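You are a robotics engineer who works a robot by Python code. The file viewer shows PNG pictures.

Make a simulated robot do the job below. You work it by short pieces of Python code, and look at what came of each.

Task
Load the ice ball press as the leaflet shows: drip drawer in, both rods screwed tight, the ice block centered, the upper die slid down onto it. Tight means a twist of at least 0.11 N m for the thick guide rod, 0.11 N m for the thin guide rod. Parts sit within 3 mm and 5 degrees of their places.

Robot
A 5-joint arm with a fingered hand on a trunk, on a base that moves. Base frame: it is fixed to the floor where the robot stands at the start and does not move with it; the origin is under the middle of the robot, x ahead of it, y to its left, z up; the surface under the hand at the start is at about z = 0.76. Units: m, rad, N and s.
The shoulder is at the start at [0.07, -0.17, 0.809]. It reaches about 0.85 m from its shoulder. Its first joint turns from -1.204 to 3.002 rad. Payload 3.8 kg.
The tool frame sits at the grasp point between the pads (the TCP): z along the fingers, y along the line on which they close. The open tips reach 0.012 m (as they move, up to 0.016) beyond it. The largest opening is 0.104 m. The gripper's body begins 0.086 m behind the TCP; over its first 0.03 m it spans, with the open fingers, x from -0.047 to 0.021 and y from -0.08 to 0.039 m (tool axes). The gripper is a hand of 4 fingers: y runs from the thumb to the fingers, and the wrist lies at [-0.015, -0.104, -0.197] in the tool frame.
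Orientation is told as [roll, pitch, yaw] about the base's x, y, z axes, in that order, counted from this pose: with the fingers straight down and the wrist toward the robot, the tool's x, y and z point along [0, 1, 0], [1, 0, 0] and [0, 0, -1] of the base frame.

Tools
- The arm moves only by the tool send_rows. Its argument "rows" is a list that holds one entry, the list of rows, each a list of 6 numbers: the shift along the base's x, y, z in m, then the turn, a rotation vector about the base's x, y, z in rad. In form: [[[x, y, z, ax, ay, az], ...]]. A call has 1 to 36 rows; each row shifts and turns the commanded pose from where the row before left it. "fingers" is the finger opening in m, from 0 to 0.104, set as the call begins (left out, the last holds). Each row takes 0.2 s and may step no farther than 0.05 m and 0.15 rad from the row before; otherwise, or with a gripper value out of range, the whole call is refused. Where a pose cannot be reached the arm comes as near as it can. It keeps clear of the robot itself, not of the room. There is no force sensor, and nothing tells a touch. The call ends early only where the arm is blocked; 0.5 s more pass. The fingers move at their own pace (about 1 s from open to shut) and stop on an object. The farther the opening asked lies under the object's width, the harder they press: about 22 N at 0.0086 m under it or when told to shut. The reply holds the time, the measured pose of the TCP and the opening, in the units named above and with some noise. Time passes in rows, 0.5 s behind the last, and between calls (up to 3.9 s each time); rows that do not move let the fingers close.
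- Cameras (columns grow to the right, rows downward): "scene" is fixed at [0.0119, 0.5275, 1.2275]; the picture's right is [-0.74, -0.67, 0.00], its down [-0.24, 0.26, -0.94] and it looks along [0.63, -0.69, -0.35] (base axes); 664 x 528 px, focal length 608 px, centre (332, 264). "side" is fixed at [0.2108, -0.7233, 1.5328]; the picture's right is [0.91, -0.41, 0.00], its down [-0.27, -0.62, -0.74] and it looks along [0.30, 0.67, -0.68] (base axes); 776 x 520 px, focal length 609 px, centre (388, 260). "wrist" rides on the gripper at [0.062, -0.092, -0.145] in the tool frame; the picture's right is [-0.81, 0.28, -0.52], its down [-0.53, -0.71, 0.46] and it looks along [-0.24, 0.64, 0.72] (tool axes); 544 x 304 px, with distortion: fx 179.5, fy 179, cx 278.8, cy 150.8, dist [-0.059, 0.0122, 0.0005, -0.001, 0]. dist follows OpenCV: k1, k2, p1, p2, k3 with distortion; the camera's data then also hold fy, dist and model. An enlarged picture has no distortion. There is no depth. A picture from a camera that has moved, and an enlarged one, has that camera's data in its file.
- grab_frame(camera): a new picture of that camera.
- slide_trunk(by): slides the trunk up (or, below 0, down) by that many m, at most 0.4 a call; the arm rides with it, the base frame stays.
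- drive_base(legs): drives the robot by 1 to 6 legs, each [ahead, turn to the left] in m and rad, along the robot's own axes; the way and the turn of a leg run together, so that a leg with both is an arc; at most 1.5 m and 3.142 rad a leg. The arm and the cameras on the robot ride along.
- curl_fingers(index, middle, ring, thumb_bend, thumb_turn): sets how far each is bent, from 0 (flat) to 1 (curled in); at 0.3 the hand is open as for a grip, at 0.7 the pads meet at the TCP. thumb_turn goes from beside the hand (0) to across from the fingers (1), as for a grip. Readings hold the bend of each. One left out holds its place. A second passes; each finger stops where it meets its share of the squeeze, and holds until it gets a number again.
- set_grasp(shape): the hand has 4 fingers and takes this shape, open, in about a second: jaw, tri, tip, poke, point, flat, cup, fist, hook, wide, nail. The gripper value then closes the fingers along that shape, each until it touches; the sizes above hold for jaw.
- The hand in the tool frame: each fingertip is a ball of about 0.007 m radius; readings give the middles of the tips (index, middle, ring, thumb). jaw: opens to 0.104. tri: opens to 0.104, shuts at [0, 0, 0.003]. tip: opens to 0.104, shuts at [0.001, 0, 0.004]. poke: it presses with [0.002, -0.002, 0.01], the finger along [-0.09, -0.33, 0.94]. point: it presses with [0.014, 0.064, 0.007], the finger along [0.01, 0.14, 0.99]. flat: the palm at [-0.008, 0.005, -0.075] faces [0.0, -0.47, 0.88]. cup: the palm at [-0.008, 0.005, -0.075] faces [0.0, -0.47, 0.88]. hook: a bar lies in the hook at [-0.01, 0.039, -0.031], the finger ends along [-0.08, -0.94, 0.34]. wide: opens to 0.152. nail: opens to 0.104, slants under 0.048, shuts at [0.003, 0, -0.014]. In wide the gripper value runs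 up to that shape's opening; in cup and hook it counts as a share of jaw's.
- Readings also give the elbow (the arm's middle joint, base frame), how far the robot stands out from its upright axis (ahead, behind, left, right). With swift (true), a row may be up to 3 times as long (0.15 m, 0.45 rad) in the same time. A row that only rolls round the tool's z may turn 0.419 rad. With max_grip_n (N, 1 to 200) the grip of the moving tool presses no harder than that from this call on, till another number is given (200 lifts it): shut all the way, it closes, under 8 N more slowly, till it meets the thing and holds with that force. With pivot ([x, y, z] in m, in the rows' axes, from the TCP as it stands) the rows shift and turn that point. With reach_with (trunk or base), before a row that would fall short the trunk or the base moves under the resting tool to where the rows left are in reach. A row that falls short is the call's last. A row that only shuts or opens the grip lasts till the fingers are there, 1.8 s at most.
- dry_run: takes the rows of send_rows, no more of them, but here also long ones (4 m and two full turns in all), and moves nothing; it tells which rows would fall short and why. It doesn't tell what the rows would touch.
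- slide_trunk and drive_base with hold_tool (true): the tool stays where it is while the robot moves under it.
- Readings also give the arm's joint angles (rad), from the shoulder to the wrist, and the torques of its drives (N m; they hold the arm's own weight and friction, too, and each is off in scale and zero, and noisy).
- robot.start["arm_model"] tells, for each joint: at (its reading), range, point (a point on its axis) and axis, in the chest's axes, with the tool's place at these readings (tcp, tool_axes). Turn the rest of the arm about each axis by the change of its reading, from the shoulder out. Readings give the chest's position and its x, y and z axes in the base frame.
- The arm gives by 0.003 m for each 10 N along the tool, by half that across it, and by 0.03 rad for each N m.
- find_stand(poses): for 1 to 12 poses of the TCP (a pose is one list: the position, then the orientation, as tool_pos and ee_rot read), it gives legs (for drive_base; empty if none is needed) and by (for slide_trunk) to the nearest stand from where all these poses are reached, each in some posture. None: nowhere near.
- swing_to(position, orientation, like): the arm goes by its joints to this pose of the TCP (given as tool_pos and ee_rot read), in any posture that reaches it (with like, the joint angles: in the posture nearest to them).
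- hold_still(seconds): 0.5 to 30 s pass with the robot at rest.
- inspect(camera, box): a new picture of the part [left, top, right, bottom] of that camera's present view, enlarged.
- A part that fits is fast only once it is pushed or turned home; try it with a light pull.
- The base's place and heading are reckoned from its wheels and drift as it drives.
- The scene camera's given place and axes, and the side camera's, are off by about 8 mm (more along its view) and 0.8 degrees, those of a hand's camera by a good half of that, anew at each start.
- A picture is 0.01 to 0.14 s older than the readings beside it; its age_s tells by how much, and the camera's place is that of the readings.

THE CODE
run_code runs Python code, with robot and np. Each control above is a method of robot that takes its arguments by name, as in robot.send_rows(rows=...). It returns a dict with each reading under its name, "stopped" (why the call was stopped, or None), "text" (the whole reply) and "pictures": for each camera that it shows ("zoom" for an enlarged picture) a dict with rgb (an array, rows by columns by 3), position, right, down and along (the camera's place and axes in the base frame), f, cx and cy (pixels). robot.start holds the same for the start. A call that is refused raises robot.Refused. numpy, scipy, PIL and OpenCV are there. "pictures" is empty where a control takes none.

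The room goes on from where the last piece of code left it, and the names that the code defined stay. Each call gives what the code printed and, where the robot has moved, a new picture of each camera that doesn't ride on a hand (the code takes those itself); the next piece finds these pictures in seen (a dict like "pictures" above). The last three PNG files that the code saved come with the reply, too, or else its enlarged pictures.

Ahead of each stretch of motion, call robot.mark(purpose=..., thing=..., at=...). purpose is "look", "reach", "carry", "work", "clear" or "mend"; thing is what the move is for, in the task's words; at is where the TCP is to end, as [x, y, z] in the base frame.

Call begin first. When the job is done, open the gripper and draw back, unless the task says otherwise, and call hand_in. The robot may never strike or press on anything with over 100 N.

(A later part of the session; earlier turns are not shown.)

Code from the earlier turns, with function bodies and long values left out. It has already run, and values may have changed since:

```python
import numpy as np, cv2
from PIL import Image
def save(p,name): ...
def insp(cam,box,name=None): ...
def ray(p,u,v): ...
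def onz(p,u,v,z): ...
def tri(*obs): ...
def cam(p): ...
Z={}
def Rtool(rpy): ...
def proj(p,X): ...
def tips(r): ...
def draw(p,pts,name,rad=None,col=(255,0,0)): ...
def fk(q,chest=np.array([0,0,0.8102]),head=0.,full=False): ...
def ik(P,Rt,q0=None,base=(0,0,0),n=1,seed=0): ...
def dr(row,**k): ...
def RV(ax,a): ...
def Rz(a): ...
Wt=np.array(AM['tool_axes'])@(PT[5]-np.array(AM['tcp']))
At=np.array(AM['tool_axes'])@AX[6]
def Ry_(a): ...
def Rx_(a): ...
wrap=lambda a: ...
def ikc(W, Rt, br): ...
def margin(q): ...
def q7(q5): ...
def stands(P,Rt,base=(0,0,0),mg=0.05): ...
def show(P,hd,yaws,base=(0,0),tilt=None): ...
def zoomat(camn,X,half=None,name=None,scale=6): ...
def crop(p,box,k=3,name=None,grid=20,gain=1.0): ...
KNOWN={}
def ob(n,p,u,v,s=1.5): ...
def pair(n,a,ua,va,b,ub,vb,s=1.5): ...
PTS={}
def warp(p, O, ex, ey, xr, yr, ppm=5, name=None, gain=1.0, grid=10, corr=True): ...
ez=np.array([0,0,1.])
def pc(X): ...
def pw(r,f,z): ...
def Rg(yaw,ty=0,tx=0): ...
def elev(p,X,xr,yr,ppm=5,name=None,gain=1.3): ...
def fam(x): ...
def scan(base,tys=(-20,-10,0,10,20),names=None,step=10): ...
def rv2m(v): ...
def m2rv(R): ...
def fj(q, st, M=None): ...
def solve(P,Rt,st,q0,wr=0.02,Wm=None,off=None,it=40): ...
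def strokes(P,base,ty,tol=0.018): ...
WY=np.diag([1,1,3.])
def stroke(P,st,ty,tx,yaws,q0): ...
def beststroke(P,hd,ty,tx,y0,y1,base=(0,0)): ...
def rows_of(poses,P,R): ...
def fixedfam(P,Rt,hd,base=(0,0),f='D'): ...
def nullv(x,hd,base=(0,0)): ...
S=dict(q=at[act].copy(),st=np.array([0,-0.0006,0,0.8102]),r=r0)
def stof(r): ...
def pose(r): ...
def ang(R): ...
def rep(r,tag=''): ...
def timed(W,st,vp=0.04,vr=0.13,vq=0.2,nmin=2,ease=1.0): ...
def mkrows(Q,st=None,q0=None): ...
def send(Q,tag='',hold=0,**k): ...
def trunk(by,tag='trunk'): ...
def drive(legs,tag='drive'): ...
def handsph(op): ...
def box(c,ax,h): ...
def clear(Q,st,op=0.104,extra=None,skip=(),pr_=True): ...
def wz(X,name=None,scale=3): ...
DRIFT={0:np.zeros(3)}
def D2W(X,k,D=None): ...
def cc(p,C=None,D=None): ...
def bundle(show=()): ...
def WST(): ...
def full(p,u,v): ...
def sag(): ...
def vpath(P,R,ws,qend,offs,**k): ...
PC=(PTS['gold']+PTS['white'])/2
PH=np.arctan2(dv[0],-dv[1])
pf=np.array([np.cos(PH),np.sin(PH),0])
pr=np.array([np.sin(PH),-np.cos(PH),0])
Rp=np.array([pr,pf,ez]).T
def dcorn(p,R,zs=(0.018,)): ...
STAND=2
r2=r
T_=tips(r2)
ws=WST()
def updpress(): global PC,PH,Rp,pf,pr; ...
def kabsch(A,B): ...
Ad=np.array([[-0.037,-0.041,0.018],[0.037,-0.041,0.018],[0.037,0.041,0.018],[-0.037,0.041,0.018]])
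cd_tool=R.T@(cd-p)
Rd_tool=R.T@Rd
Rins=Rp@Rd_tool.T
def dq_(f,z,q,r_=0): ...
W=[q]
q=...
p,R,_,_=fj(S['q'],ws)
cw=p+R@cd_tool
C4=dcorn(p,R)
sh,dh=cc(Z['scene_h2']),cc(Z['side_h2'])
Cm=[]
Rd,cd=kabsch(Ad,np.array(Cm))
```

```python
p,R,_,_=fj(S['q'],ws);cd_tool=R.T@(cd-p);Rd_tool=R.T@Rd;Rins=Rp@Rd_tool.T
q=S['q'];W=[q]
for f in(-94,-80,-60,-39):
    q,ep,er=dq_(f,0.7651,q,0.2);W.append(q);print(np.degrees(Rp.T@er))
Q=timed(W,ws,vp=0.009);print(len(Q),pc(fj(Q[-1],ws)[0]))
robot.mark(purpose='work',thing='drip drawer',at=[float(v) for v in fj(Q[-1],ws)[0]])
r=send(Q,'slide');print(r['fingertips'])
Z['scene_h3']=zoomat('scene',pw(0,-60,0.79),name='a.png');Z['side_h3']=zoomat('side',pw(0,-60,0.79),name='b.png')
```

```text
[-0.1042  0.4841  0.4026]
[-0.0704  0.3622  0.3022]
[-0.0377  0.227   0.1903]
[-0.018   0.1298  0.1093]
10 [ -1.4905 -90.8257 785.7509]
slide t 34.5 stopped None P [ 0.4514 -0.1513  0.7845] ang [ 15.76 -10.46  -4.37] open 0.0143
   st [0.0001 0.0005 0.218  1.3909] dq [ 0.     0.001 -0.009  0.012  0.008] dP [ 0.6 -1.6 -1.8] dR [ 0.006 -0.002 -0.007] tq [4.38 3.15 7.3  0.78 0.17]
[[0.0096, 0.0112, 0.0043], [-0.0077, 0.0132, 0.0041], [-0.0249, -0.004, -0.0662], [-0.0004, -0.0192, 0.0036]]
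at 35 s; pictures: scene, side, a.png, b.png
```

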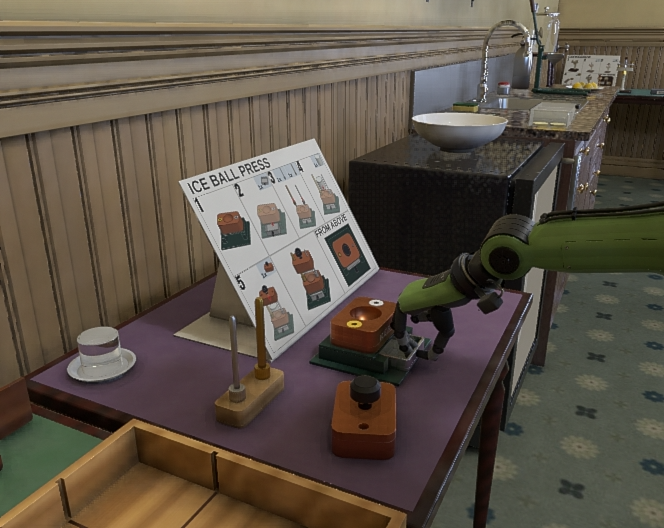

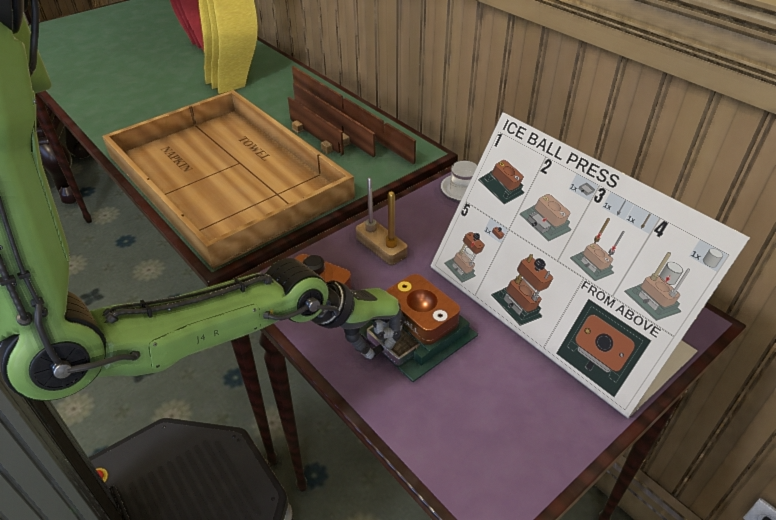

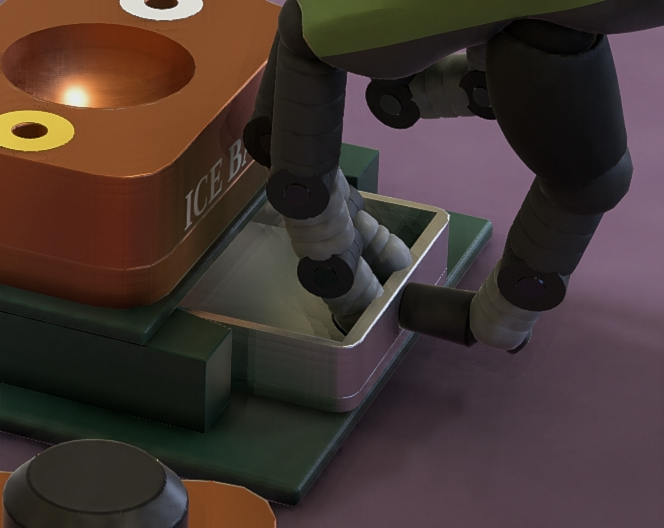

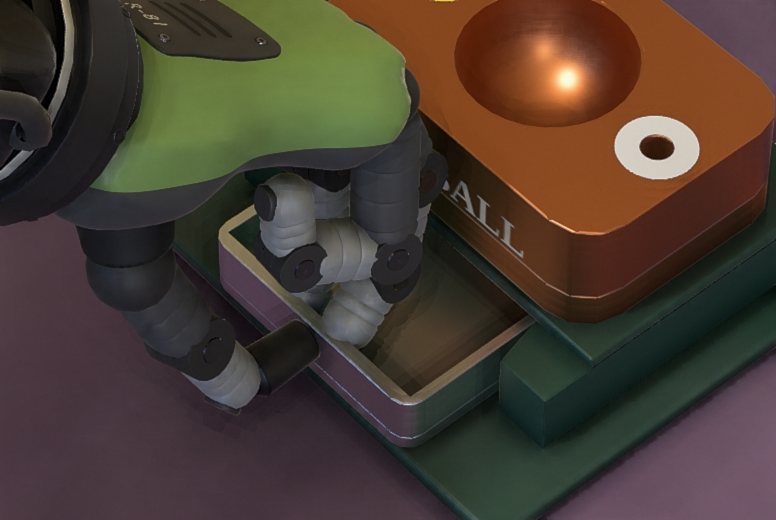

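```python
p0,Rq,_,_=fj(S['q'],ws);q=S['q'];W=[q]
for d in((-4,0.5),(-5,12),(-12,22),(-40,25)):
    q,_,_=solve(p0+1e-3*(d[0]*pf+d[1]*ez),Rq,ws,q);W.append(q)
robot.mark(purpose='reach',thing='drip drawer',at=[float(v) for v in pw(0,-175,0.781)])
Q=np.vstack([[S['q']],[W[1]],timed(W[1:],ws,vp=0.015)])
r=send(Q,'release',fingers=0.032)
r=rep(robot.curl_fingers(index=0.77,middle=0.33,ring=0.86,thumb_bend=0.58),'curl');print(r['bend'],r['fingertips'])
FT=[(r['bend'],r['fingertips'])]
T=D2W(tips(r),STAND);print([pc(t).round(1) for t in T])
Z['scene_c1']=zoomat('scene',T[0]+0.02*ez,name='a.png');Z['side_c1']=zoomat('side',T[0]+0.02*ez,name='b.png')
```

```text
release t 37.3 stopped None P [ 0.4133 -0.1622  0.811 ] ang [ 16.2  -10.57  -4.14] open 0.032
   st [-0.0009 -0.0007  0.2181  1.3911] dq [ 0.002  0.001 -0.005  0.002  0.004] dP [ 1.7  0.1 -0.5] dR [ 0.002  0.    -0.001] tq [1.98 3.19 6.57 0.77 0.1 ]
curl t 38.6 stopped None P [ 0.4133 -0.1623  0.8108] ang [ 16.14 -10.57  -4.14] open 0.0059
   st [-0.0008 -0.0006  0.2181  1.3911] dq [ 0.002  0.001 -0.005  0.002  0.004] dP [ 1.6 -0.1 -0.7] dR [ 0.002  0.    -0.002] tq [1.97 3.86 6.86 0.62 0.12]
[0.77, 0.33, 0.9, 0.57, 1.0] [[0.0047, -0.0075, -0.0086], [-0.0112, 0.0559, 0.004], [-0.0246, -0.0144, -0.0455], [-0.0005, -0.0251, 0.0033]]
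[array([  -6.2, -138.7,  817.8]), array([ 11.4, -74.7, 812.9]), array([  15.8, -148.4,  858.9]), array([   1.1, -155.5,  805.9])]
at 39 s; pictures: scene, side, a.png, b.png
```

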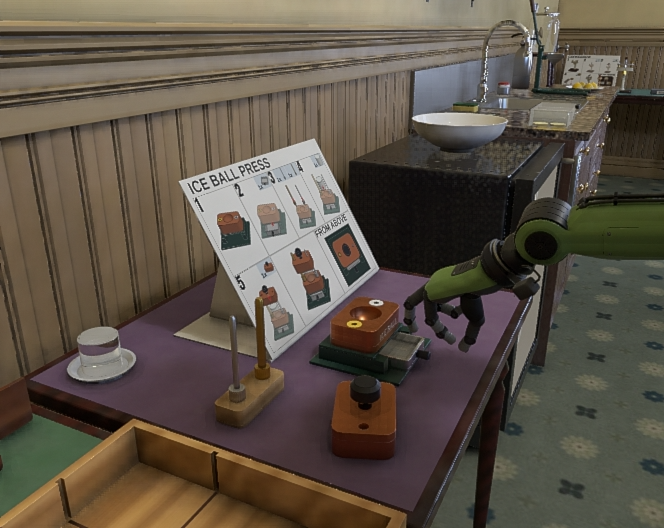

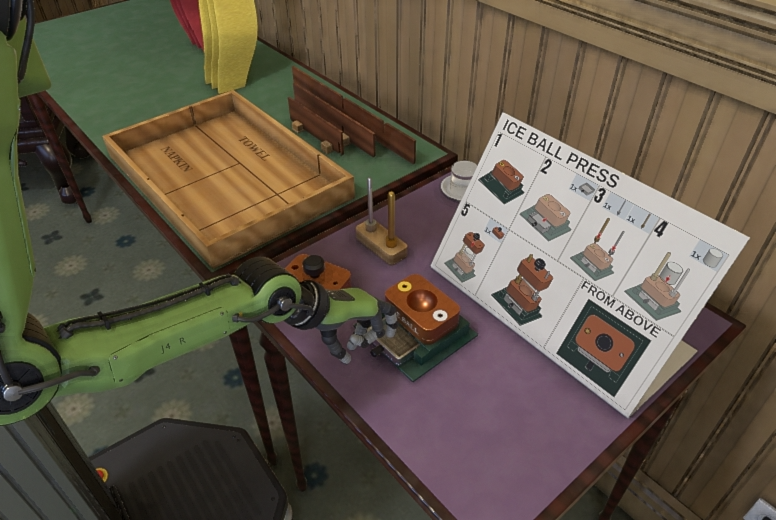

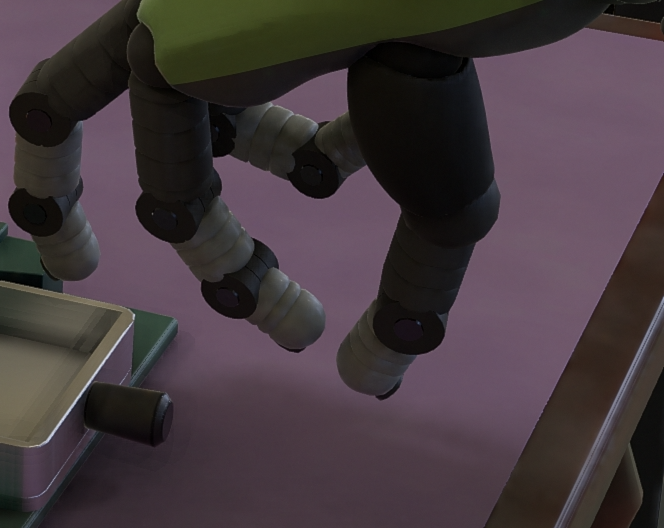

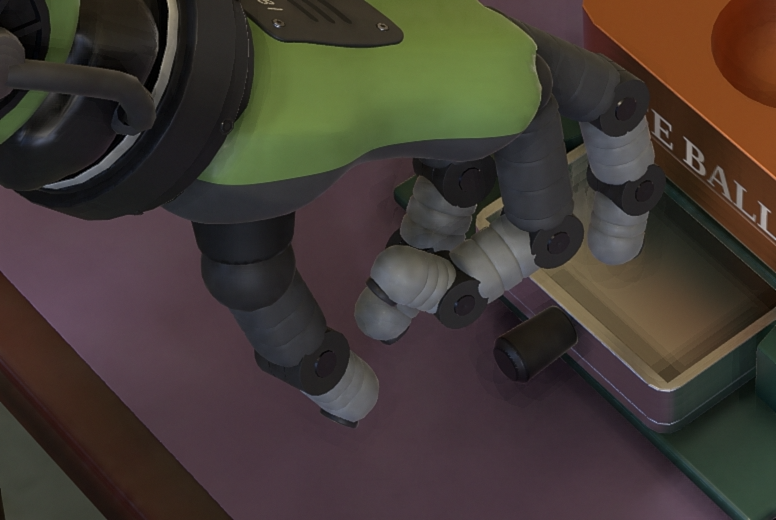

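```python
ke=pc(tri((cc(Z['scene_c1']),167,419),(cc(Z['side_c1']),508,362))[0]);print(ke)
mt=np.array([-0.0112,0.0559,0.004]);Rpu=Rg(PH,np.radians(-8.5),0)
q=S['q'];W=[q]
for f,z in((ke[1]-10,0.806),(ke[1]-16,0.785),(ke[1]-13,0.7778)):
    q,ep,er=solve(pw(0,f,z),Rpu,ws,q,off=mt);W.append(q)
W2=[q]
for f in(-100,-85,-71):
    q,ep,er=solve(pw(0,f,0.7775),Rpu,ws,q,off=mt);W2.append(q);print(np.degrees(er))
Q=np.vstack([timed(W,ws,vp=0.018),timed(W2,ws,vp=0.008)]);print(len(Q))
robot.mark(purpose='work',thing='drip drawer',at=[float(v) for v in fj(Q[-1],ws)[0]])
r=send(Q,'push');print(r['bend'],r['fingertips'],pc(D2W(tips(r),STAND)[1]))
Z['scene_c2']=zoomat('scene',pw(0,-50,0.79),name='a.png');Z['side_c2']=zoomat('side',pw(0,-50,0.79),name='b.png')
```

```text
[   1.2642 -104.4887  775.6807]
[-0.6965 -0.3187 -0.5694]
[-0.7761 -0.3386 -0.6336]
[-0.8315 -0.3472 -0.6779]
15
push t 42.1 stopped None P [ 0.4104 -0.151   0.7819] ang [15.81 -9.45 -0.35] open 0.0059
   st [-0.0015 -0.0017  0.2178  1.3906] dq [-0.004  0.003  0.003  0.004  0.006] dP [-1.3  0.9  2.2] dR [ 0.    -0.004 -0.002] tq [7.25 3.89 7.12 1.76 0.14]
[0.77, 0.37, 0.86, 0.57, 1.0] [[0.0047, -0.0075, -0.0086], [-0.0104, 0.05, 0.005], [-0.0243, -0.0168, -0.0336], [-0.0005, -0.0251, 0.0033]] [  0.0376 -80.3218 778.9762]
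at 42 s; pictures: scene, side, a.png, b.png
```

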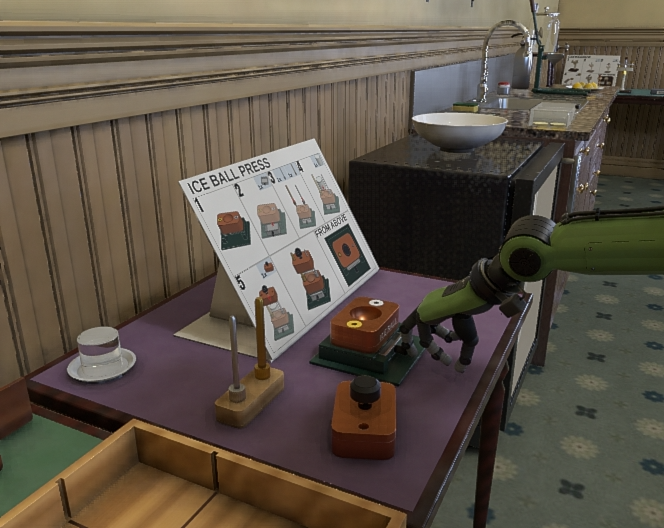

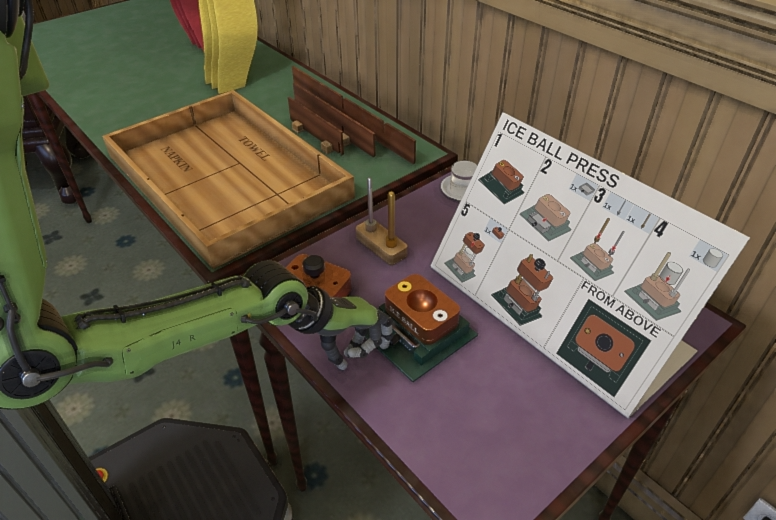

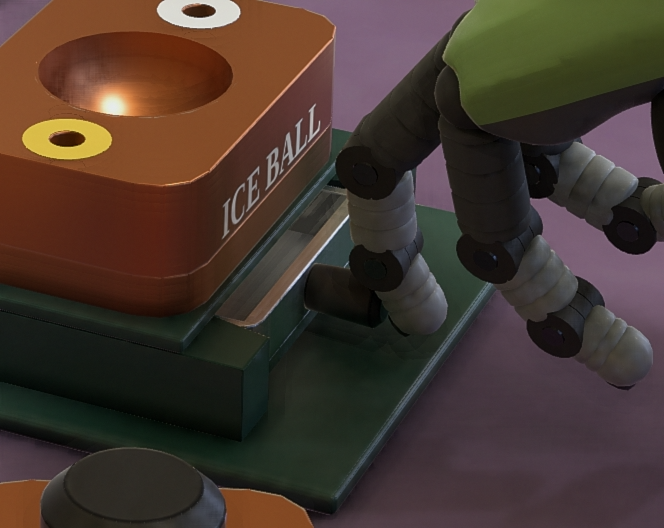

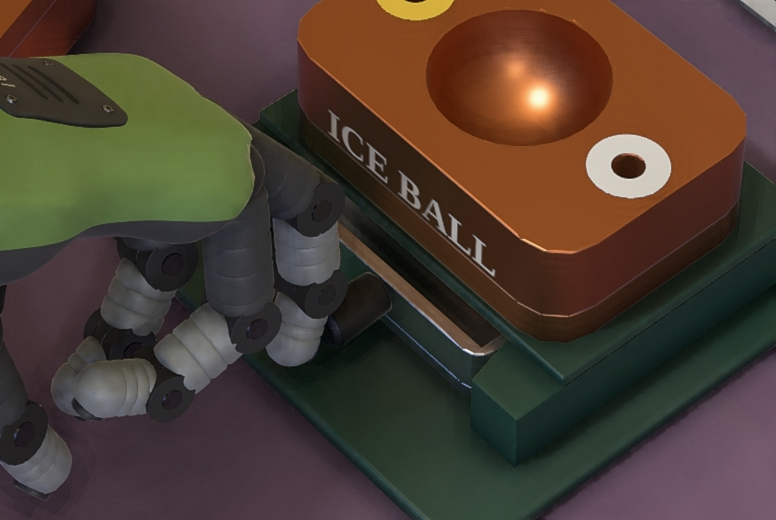

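```python
sh,dh=cc(Z['scene_c2']),cc(Z['side_c2'])
print('white',pc(tri((sh,199,10.5),(dh,628,165.5))[0]))
warp(Z['side_c2'],pw(0,0,0.783),pr,pf,(-70,70),(-90,-20),8,'b.png',1.6,5)
warp(Z['scene_c2'],pw(0,0,0.783),pr,pf,(-70,70),(-90,-20),8,'c.png',1.6,5)
L=insp('side',[545,290,665,405]);Image.fromarray(L['rgb']).save('a.png');L['cam']='side';Z['leafTop']=L
```

```text
white [ 42.0303  -0.0915 825.2448]
at 42 s; pictures: b.png, c.png, a.png
```

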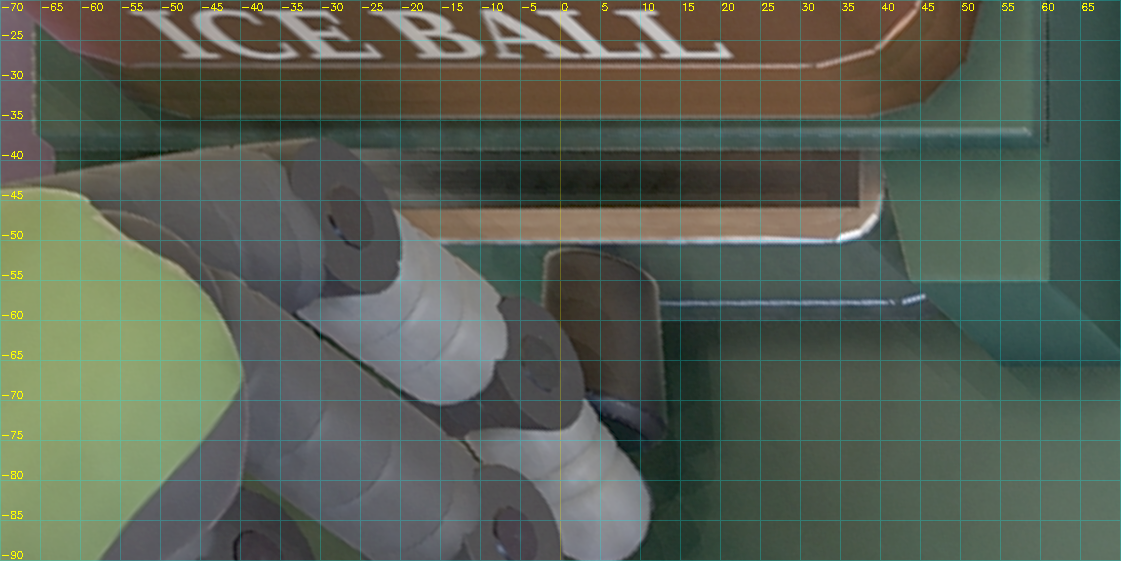

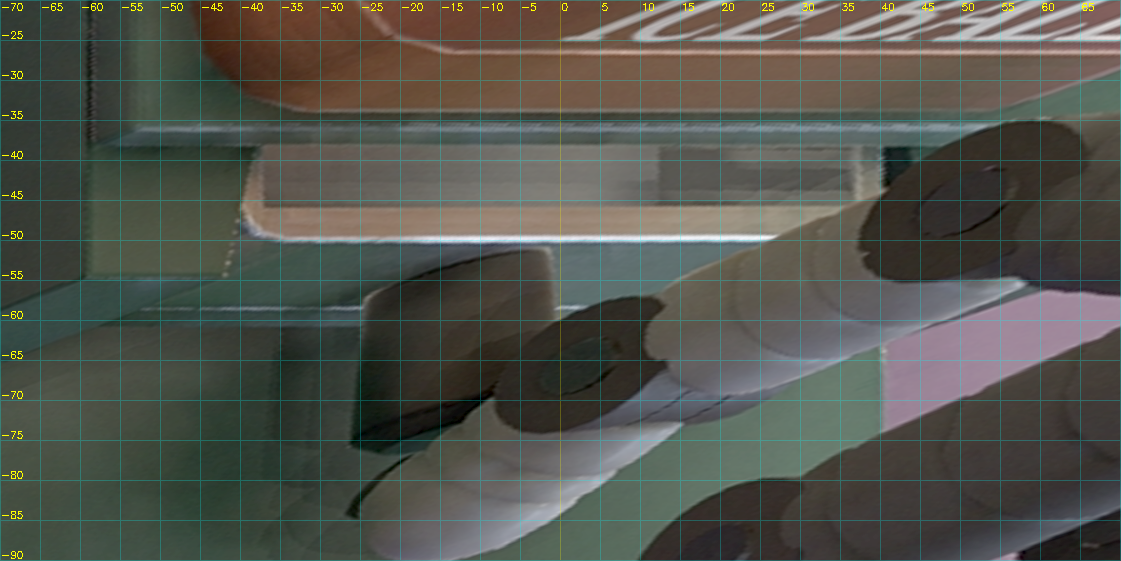

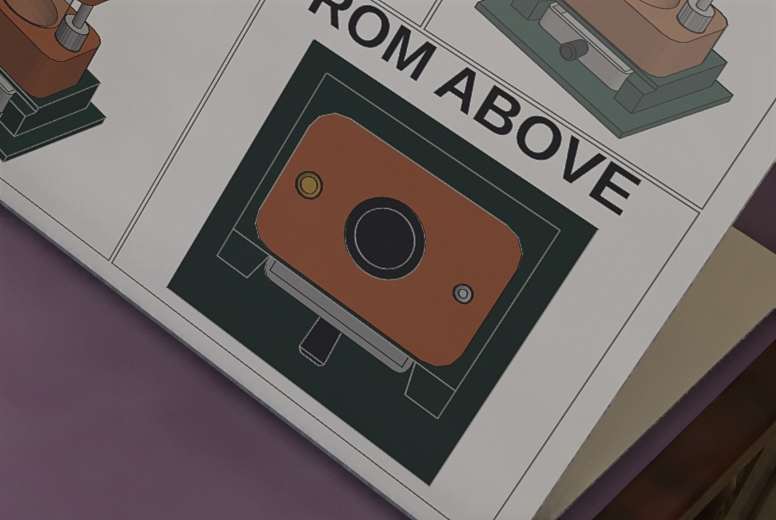

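```python
src=np.float32([[314,40],[598,229],[430,486],[167,287]]);dst=np.float32([[-74.5,61],[74.5,61],[74.5,-85.5],[-74.5,-85.5]])
k=6;Hm=cv2.getPerspectiveTransform(src,np.float32((dst*[1,-1]+[80,70])*k))
im=cv2.warpPerspective(L['rgb'],Hm,(160*k,160*k),flags=cv2.INTER_CUBIC);im=(255*(im/255.)**0.6).astype(np.uint8)
for f in(0,-40,-45,-50,-55,-70):
    cv2.line(im,(0,(70-f)*k),(25*k,(70-f)*k),(255,255,0),1);cv2.line(im,(100*k,(70-f)*k),(104*k,(70-f)*k),(255,0,0),1);cv2.putText(im,str(f),(2,(70-f)*k-2),0,0.4,(255,255,0),1)
Image.fromarray(im).save('a.png')
```

```text
at 42 s; pictures: a.png
```

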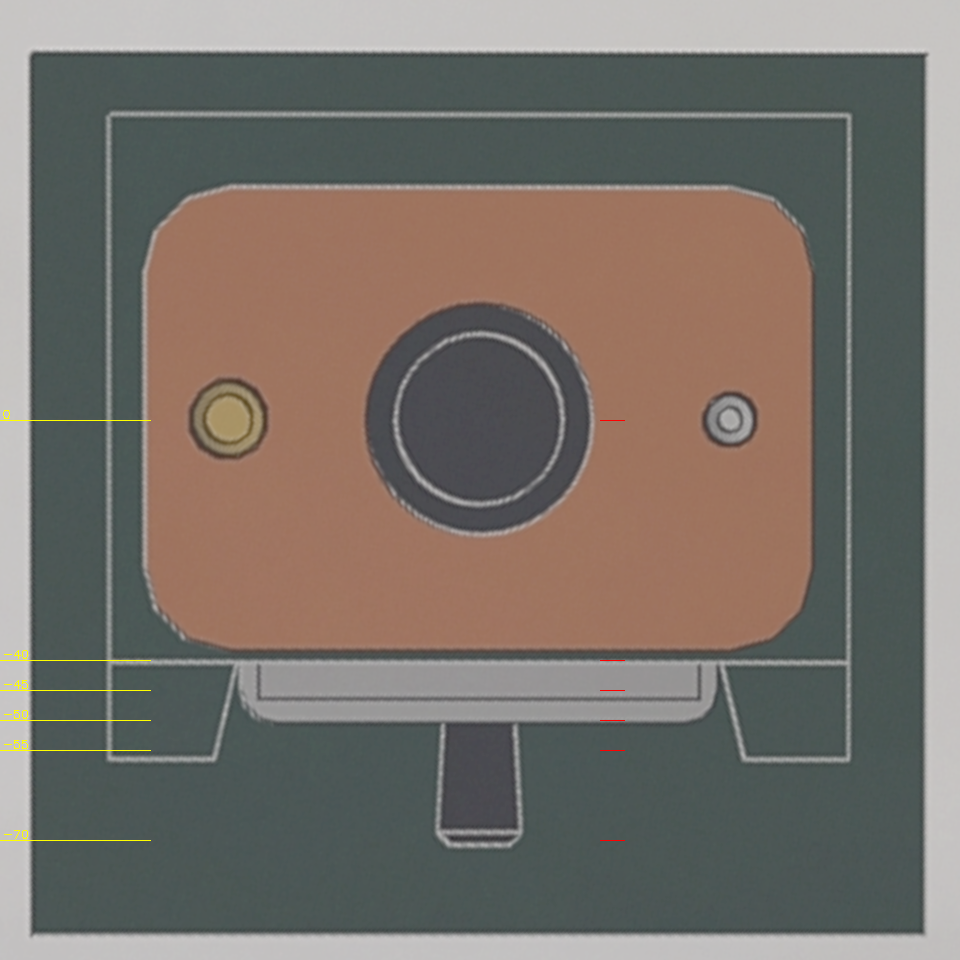

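```python
av=At/np.linalg.norm(At);bv=np.array([0,av[2],-av[1]]);xv=np.array([1.,0,0])
def ab(v): v=np.array(v);return (1000*np.array([v@xv,v@bv,v@av])).round(1)
def fromab(x,b,a): return 1e-3*(x*xv+b*bv+a*av)
print(ab(Wt),[ab(t) for t in FT[0][1]],ab([-0.0243,-0.0168,-0.0336]))
def idealu(g,H=0.75):
    Qp=Wt+av*((g-Wt)@av-H);u=Qp-g;return u/np.linalg.norm(u)
def Rrod(u,yaw):
    # tool orientation in which the tool vector u points up and tool y heads toward yaw
    y=np.array([0,1.,0]);e1=y-u*(y@u);e1/=np.linalg.norm(e1);B=np.array([e1,np.cross(u,e1),u]).T
    return Rz(yaw)@B.T
def planeheading(P,lat=0.):
    return np.arctan2(P[1],P[0])+np.arcsin((0.1695+lat)/np.hypot(P[0],P[1]))
g=fromab(-2.5,-10,-11.5);u=idealu(g);print(u,np.degrees(np.arccos(-u[2])))
Pth=np.r_[PTS['thickT'][:2],PTS['thickT'][2]-0.013];hd=planeheading(Pth);print(Pth,hd,planeheading(PTS['gold']),planeheading(PTS['white']),planeheading(PTS['thinT']))
for z in(1.39,1.43):
  for dz in(0,0.03,0.06):
    print(z,dz,solve(Pth+dz*ez,Rrod(u,hd+2.8),(0,0,hd,z),[0.4,0,1.3,-1.7,-2.8],off=g))
hg=planeheading(PTS['gold'])
for z in(1.44,1.48):
  q=np.array([0.4,0,1.3,-1.7,-2.8])
  for j in np.arange(-2.8,2.81,0.7):
    q,ep,er=solve(np.r_[PTS['gold'][:2],0.936],Rrod(u,hg-j),(0,0,hg,z),q,off=g,Wm=WY);print(z,round(j,1),q.round(2),np.degrees(er).round(2))
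```

```text
[ -15.    35.3 -220.4] [array([  4.7,  -0.8, -11.4]), array([-11.2,  42.2,  36.8]), array([-24.6,  15.9, -45. ]), array([ -0.5, -22. , -12.5])] [-24.3   6.8 -36.9]
[-0.0167 -0.5524 -0.8334] 33.54902043303555
[0.5674 0.0542 0.8902] 0.39714236894531574 0.1512929091452156 -0.005148355251435643 0.5064442953989994
1.39 0 (array([ 0.4066, -0.0422,  1.3078, -1.7661, -2.7938]), array([ 0., -0., -0.]), array([0.0021, 0.001 , 0.    ]))
1.39 0.03 (array([ 0.4153, -0.044 ,  1.3999, -1.8669, -2.7928]), array([ 0., -0., -0.]), array([0.0034, 0.0016, 0.    ]))
1.39 0.06 (array([ 0.4328, -0.0458,  1.4793, -1.9637, -2.7914]), array([ 0., -0., -0.]), array([0.0046, 0.0021, 0.    ]))
1.43 0 (array([ 0.4109, -0.0398,  1.1605, -1.6229, -2.7946]), array([ 0., -0., -0.]), array([ 0.0002,  0.0001, -0.    ]))
1.43 0.03 (array([ 0.4059, -0.0416,  1.2739, -1.7313, -2.7941]), array([ 0., -0., -0.]), array([0.0017, 0.0008, 0.    ]))
1.43 0.06 (array([ 0.4114, -0.0434,  1.3707, -1.8338, -2.7932]), array([ 0., -0., -0.]), array([0.003 , 0.0014, 0.    ]))
1.44 -2.8 [ 0.29 -0.04  1.48 -1.81 -2.8 ] [0.38 0.07 0.  ]
1.44 -2.1 [ 0.34 -0.07  1.39 -1.75 -2.09] [ 0.47  0.1  -0.  ]
1.44 -1.4 [ 0.42 -0.07  1.27 -1.66 -1.39] [ 0.24  0.05 -0.  ]
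1.44 -0.7 [ 0.47 -0.03  1.18 -1.6  -0.7 ] [ 0.04  0.01 -0.  ]
1.44 0.0 [ 0.48  0.02  1.17 -1.59 -0.02] [-0.03 -0.    0.  ]
1.44 0.7 [ 0.44  0.06  1.24 -1.64  0.66] [-0.18 -0.02  0.  ]
1.44 1.4 [ 0.36  0.07  1.36 -1.73  1.36] [-0.44 -0.04  0.  ]
1.44 2.1 [ 0.3   0.06  1.46 -1.8   2.07] [-0.46 -0.05 -0.  ]
1.44 2.8 [ 0.27  0.01  1.5  -1.83  2.79] [-0.07 -0.01 -0.  ]
1.48 -2.8 [ 0.28 -0.04  1.34 -1.67 -2.8 ] [0.24 0.04 0.  ]
1.48 -2.1 [ 0.35 -0.07  1.24 -1.61 -2.09] [ 0.24  0.05 -0.  ]
1.48 -1.4 [ 0.43 -0.06  1.12 -1.52 -1.39] [ 0.04  0.01 -0.  ]
1.48 -0.7 [ 0.49 -0.03  1.02 -1.45 -0.7 ] [-0.05 -0.01 -0.  ]
1.48 0.0 [ 0.5   0.02  1.01 -1.44 -0.02] [0.03 0.   0.  ]
1.48 0.7 [ 0.45  0.06  1.09 -1.5   0.67] [0. 0. 0.]
1.48 1.4 [ 0.37  0.07  1.21 -1.58  1.36] [-0.2  -0.02  0.  ]
1.48 2.1 [ 0.3   0.05  1.32 -1.66  2.07] [-0.29 -0.03 -0.  ]
1.48 2.8 [ 0.26  0.01  1.37 -1.69  2.79] [-0.05 -0.01 -0.  ]
at 42 s; pictures: none, as the robot has not moved
```

```python
ws=WST();p0,Rq,_,_=fj(S['q'],ws)
q1_,_,_=solve(p0-0.018*pf+0.006*ez,Rq,ws,S['q']);q2_,_,_=solve(p0-0.025*pf+0.07*ez,Rq,ws,q1_)
sth=np.array([ws[0],ws[1],hd,ws[3]])
qhov,ep,er=solve(Pth+0.052*ez,Rrod(u,hd+2.8),sth,[0.4,0,1.3,-1.7,-2.8],off=g);print(qhov,er)
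qm=np.array([-0.1,0.08,1.95,-1.55,-1.3])
Q=timed([S['q'],q1_,q2_,qm,qhov],ws,vp=0.04,vr=0.14);print(len(Q));c=clear(Q[4:],ws,op=0.09)
for q in Q[::2]:
    p,R,_,_=fj(q,ws);print(q.round(2),p)
print(robot.dry_run(rows=[mkrows(Q)])['text'])
sts=np.array([[0,0,h,ws[3]] for h in np.linspace(0.2,0.42,12)]);_=clear([qhov]*12,sts,op=0.01)
Q2=np.array([np.r_[qhov[:3],-1.8,j] for j in np.linspace(-2.8,2.9,20)])
print(robot.dry_run(rows=[mkrows(np.vstack([Q[1::2],Q2]))])['text'])
```

```text
[ 0.425  -0.0452  1.4615 -1.9382 -2.7919] [0.0042 0.002  0.    ]
25
{'table': (0.054, 1, 0), 'press': (0.035, 8, 8), 'rails': (0.057, 6, 8), 'thick': (0.074, 20, 8), 'die': (0.057, 7, 2)}
[-0.35  0.17  1.72 -0.71 -0.  ] [ 0.3993 -0.1584  0.7811]
[-0.43  0.22  1.98 -0.87  0.05] [ 0.3932 -0.1599  0.8443]
[-0.4   0.21  2.   -1.13 -0.11] [ 0.3649 -0.1732  0.839 ]
[-0.33  0.17  1.99 -1.27 -0.41] [ 0.3694 -0.1739  0.8445]
[-0.25  0.14  1.98 -1.37 -0.71] [ 0.385  -0.1697  0.8556]
[-0.18  0.11  1.97 -1.46 -1.01] [ 0.4062 -0.1622  0.8697]
[-0.1   0.08  1.95 -1.55 -1.31] [ 0.4304 -0.1524  0.886 ]
[-0.01  0.05  1.91 -1.65 -1.59] [ 0.4544 -0.141   0.8998]
[ 0.08  0.03  1.84 -1.73 -1.87] [ 0.4774 -0.1271  0.9084]
[ 0.17  0.01  1.75 -1.81 -2.14] [ 0.5    -0.1101  0.9142]
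[ 0.27 -0.02  1.65 -1.87 -2.4 ] [ 0.5225 -0.0902  0.9196]
[ 0.37 -0.04  1.53 -1.92 -2.66] [ 0.545  -0.0677  0.9266]
[ 0.43 -0.05  1.46 -1.94 -2.79] [ 0.5564 -0.0556  0.9313]
every row is in reach
fingertips at the last pose, as now bent (base frame): [[0.559, -0.055, 0.942], [0.52, -0.034, 0.9], [0.556, -0.026, 0.969], [0.58, -0.052, 0.942]]
{'thick': (0.013, 7, 8), 'thin': (0.016, 11, 8)}
every row is in reach
fingertips at the last pose, as now bent (base frame): [[0.594, -0.025, 0.949], [0.557, -0.027, 0.9], [0.572, -0.005, 0.974], [0.61, -0.012, 0.952]]
at 42 s; pictures: scene, side
```

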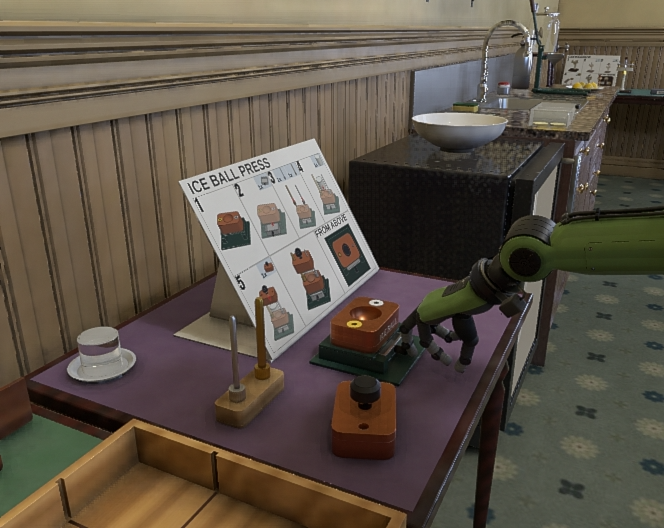

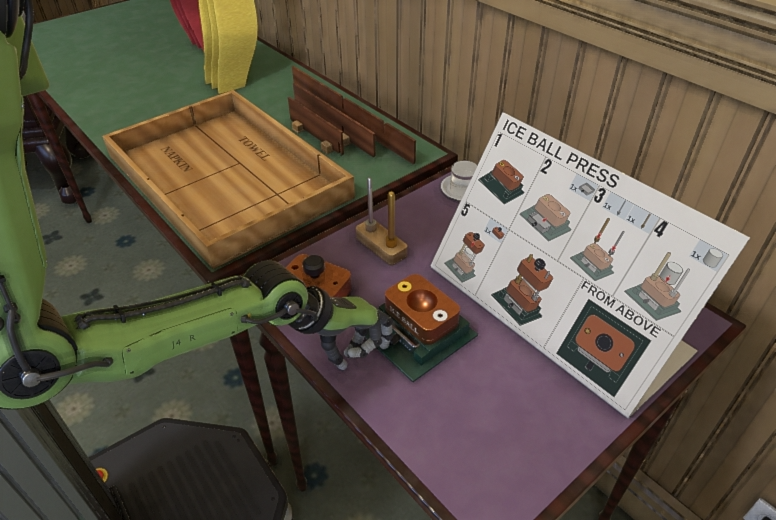

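```python
robot.mark(purpose='reach',thing='thick guide rod',at=[float(v) for v in Pth-0.01*ez])
r=send(Q,'to rod')
r=rep(robot.curl_fingers(index=0.77,middle=0.77,ring=0.92,thumb_bend=0.44),'curl');print(r['bend'],[ab(t) for t in r['fingertips']]);FT.append((r['bend'],r['fingertips']))
r=drive([[0,float(hd-ws[2])]]);STAND=3;DRIFT[3]=DRIFT[2].copy();ws=WST();print(ws)
r3=r;T=D2W(tips(r),STAND);print(r['bend'],[ab(t) for t in r['fingertips']])
Z['scene_r1']=zoomat('scene',T[0]-0.015*ez);Z['side_r1']=zoomat('side',T[0]-0.015*ez)
draw(cc(Z['scene_r1']),T,'a.png',0.007);draw(cc(Z['side_r1']),T,'b.png',0.007)
Z['w3'],_=wz(PTS['thickT'],'c.png',scale=3);Z['w3']['stand']=3
```

```text
to rod t 48.1 stopped None P [ 0.5573 -0.0494  0.9297] ang [173.56  -1.15  33.41] open 0.0059
   st [0.0014 0.0008 0.2181 1.3914] dq [ 0.001  0.001 -0.01   0.008 -0.001] dP [-0.6 -1.2 -2.6] dR [-0.001  0.001  0.   ] tq [12.91  0.69  6.35 -0.31  0.1 ]
curl t 49.4 stopped None P [ 0.5573 -0.0495  0.9297] ang [173.56  -1.15  33.41] open 0.0209
   st [0.0014 0.0008 0.2181 1.3914] dq [ 0.001  0.001 -0.01   0.008 -0.001] dP [-0.6 -1.3 -2.6] dR [-0.001  0.001  0.   ] tq [13.59 -0.16  6.31 -0.22  0.1 ]
[0.77, 0.7, 0.92, 0.47, 1.0] [array([  4.7,  -0.8, -11.4]), array([-11.7,  12.1,   6.6]), array([-23.9,  15.4, -48.6]), array([ -2.5, -35.4, -22.7])]
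drive t 50.7 stopped None P [0.557  0.0601 0.9294] ang [-175.26   -1.15   33.41] open 0.0215
   st [0.0015 0.0009 0.4122 1.3914] dq [ 0.003  0.001 -0.013  0.009 -0.001] dP [ 0.  -0.  -2.9] dR [-0.001  0.     0.001] tq [13.41  0.59  6.5  -0.25  0.02]
[0.0017 0.0002 0.4006 1.3904]
[0.77, 0.77, 0.92, 0.51, 1.0] [array([  4.7,  -0.8, -11.4]), array([-10.8,   0.8, -11.2]), array([-23.9,  15.4, -48.6]), array([ -2.7, -35.3, -23.4])]
at 51 s; pictures: scene, side, a.png, b.png, c.png
```

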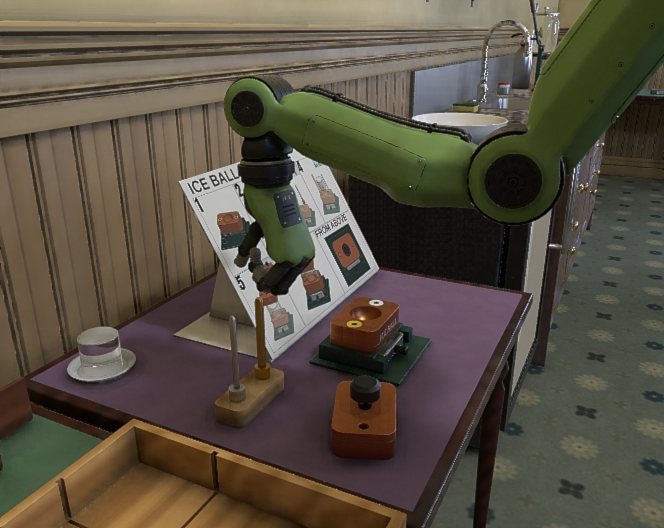

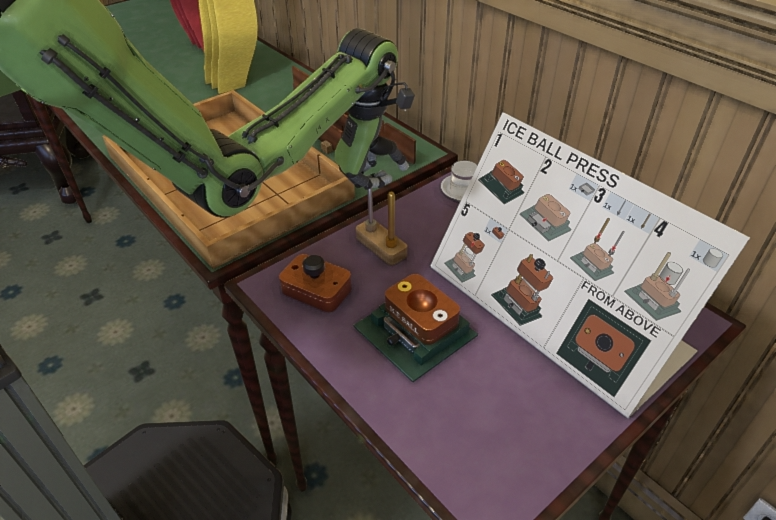

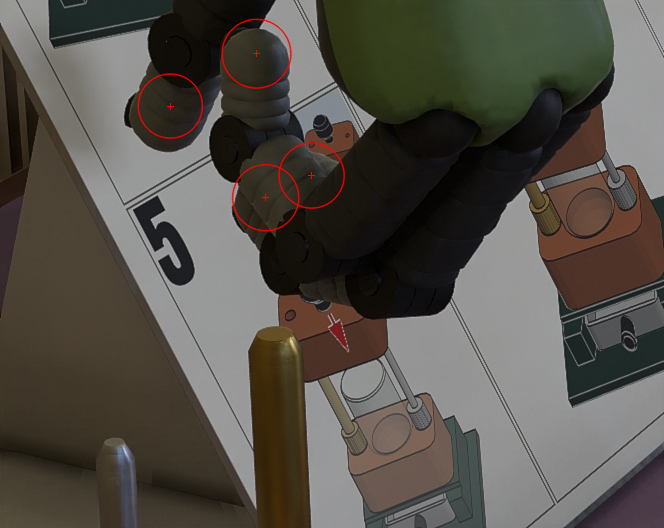

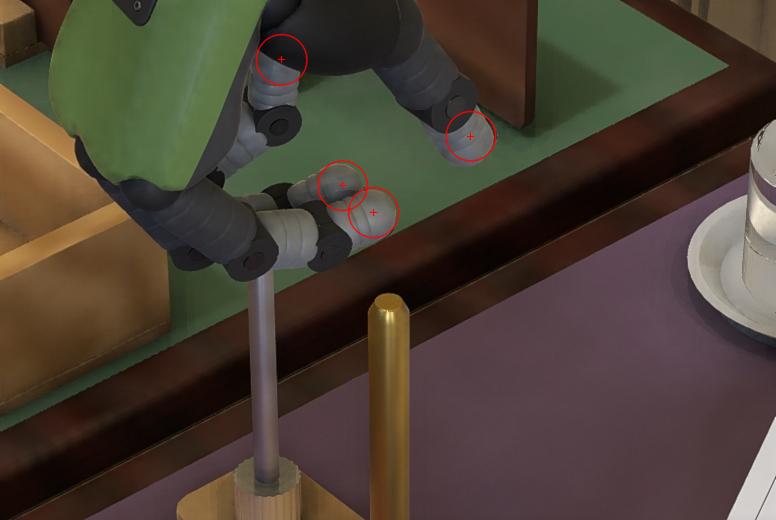

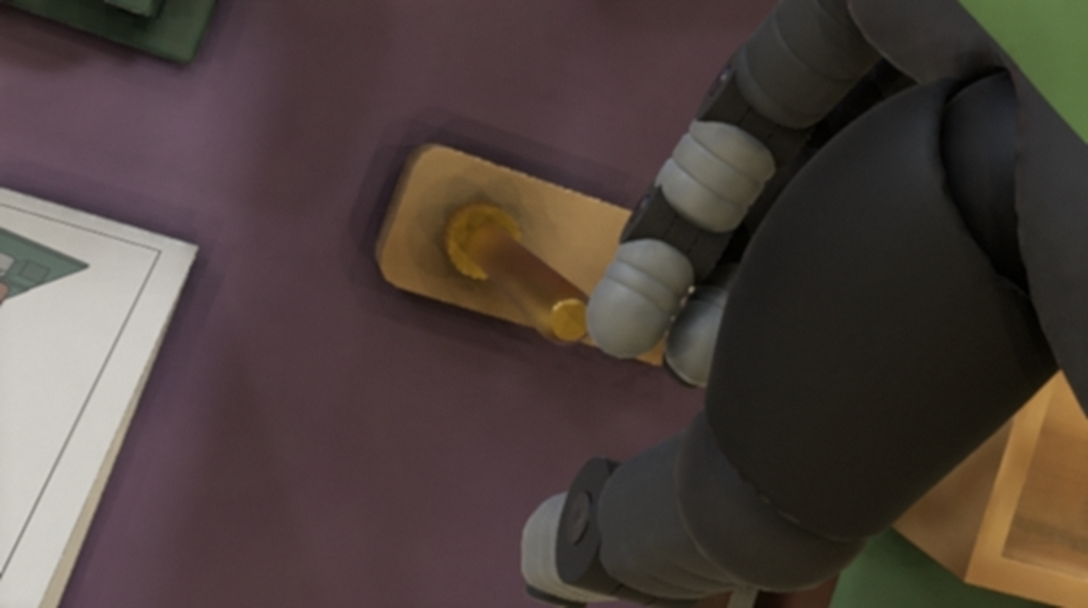

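```python
T_=tips(r3)
for i,n in enumerate(['i3','m3','r3','t3']):KNOWN[n]=(T_[i],0.0012,3)
ob('i3',Z['side_r1'],371,213,2);ob('m3',Z['side_r1'],342,187,2);ob('r3',Z['scene_r1'],255,62,2.5);pair('t3',Z['scene_r1'],166,114,Z['side_r1'],467,139,4)
ob('i3',Z['w3'],314,158,1.5);ob('thickT',Z['w3'],284,159.7,0.7);ob('thickC',Z['w3'],242.5,120.5,1.5)
pair('thickT',Z['scene_r1'],273,333,Z['side_r1'],389,301,1);ob('thinT',Z['scene_r1'],114,441,1)
bundle(['i3','m3','r3','t3','thickT','thickC','thinT','gold','white']);updpress();ws=WST()
def actual(n=None):
    P,R=pose(S['r']);return D2W(P,STAND),Rz(DRIFT[STAND][2])@R
p,R,_,_=fj(S['q'],ws);print('sag',actual()[0]-p)
Ti=PTS['i3'];print('index by cameras minus model',Ti-(p+R@np.array(r3['fingertips'][0])))
```

```text
{'scene': array([ 0.0065, -0.0021, -0.0057, -0.009 , -0.0019,  0.0016]), 'side': array([ 0.0049, -0.0031, -0.0023, -0.004 , -0.0021,  0.0064]), 'wrist': array([ 0.0016, -0.0019, -0.006 ,  0.002 ,  0.0022,  0.009 ])} {0: array([0., 0., 0.]), 1: array([-0.0007, -0.    , -0.0095]), 2: array([-0.0002, -0.0004, -0.0116]), 3: array([ 0.    , -0.0004, -0.0093])}
i3 [0.5592 0.0501 0.94  ] [[-0.1, -0.5], [-0.3, -0.2]] [-0.2  0.3 -0.6]
m3 [0.5567 0.0646 0.9402] [[-0.1, -0.3]] [ 0.1 -0.5 -0.6]
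r3 [0.5428 0.076  0.9786] [[-0.3, -0.3]] [-0.8 -0.5 -0.8]
t3 [0.5935 0.0593 0.9497] [[-0.1, -0.3], [0.1, -0.4]] [-0.5 -0.2 -0.8]
thickT [0.5667 0.0544 0.9037] [[-0.2, 0.5], [-0.6, 0.1], [0.3, 0.4], [0.4, -0.1], [0.0, 0.3]] 
thickC [0.5664 0.0545 0.801 ] [[-0.4, -0.1], [-0.0, -0.2], [-0.4, 0.3]] 
thinT [0.5502 0.1119 0.9037] [[-0.1, 0.3], [-0.4, -0.2], [-0.3, -1.7], [0.3, -0.0]] 
gold [ 0.5247 -0.0912  0.8257] [[0.1, -0.1], [0.0, 0.2], [0.1, 0.2]] 
white [ 0.5479 -0.1723  0.8257] [[-0.1, 0.0], [-0.0, -0.1], [0.1, -0.1]] 
sag [ 0.     -0.     -0.0019]
index by cameras minus model [-0.0002  0.0003 -0.0025]
at 51 s; pictures: none, as the robot has not moved
```

```python
SG=np.array([-0.0002,0.0002,-0.0024])
g=fromab(-3.8,-10.3,-11.3);u=idealu(g);g2=fromab(-3.8,-14.5,-11.3)
Pth=np.r_[PTS['thickT'][:2],PTS['thickT'][2]-0.0115];Rk=Rrod(u,ws[2]+2.8)
qa,_,er=solve(Pth-SG+0.025*ez,Rk,ws,S['q'],off=g2);qb,_,er=solve(Pth-SG+0.002*ez,Rk,ws,qa,off=g2);qc,_,er=solve(Pth-SG,Rk,ws,qb,off=g);print(np.degrees(er))
Q=np.vstack([timed([S['q'],qa,qb],ws,vp=0.015),[qc]])
r=send(Q,'down',max_grip_n=10);print(r['bend'],[ab(t) for t in r['fingertips']])
T=D2W(tips(r),STAND)
Z['scene_r2']=zoomat('scene',T[0]-0.01*ez);Z['side_r2']=zoomat('side',T[0]-0.015*ez)
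draw(cc(Z['scene_r2']),T,'a.png',0.007);draw(cc(Z['side_r2']),T,'b.png',0.007)
Z['w4'],_=wz(PTS['thickT'],'c.png',scale=4);Z['w4']['stand']=3
```

```text
[-0.0575 -0.0267 -0.0002]
down t 53.1 stopped None P [0.5544 0.056  0.8807] ang [-175.42   -0.81   33.52] open 0.0237
   st [0.0015 0.0008 0.4117 1.3914] dq [ 0.005 -0.    -0.021  0.016 -0.001] dP [-1.4  1.  -4.2] dR [ 0.  0. -0.] tq [13.78 -0.03  6.01 -0.11  0.11]
[0.77, 0.77, 0.92, 0.48, 1.0] [array([  4.7,  -0.8, -11.4]), array([-10.8,   0.8, -11.2]), array([-23.9,  15.4, -48.6]), array([ -3.2, -37.1, -24.2])]
at 53 s; pictures: scene, side, a.png, b.png, c.png
```

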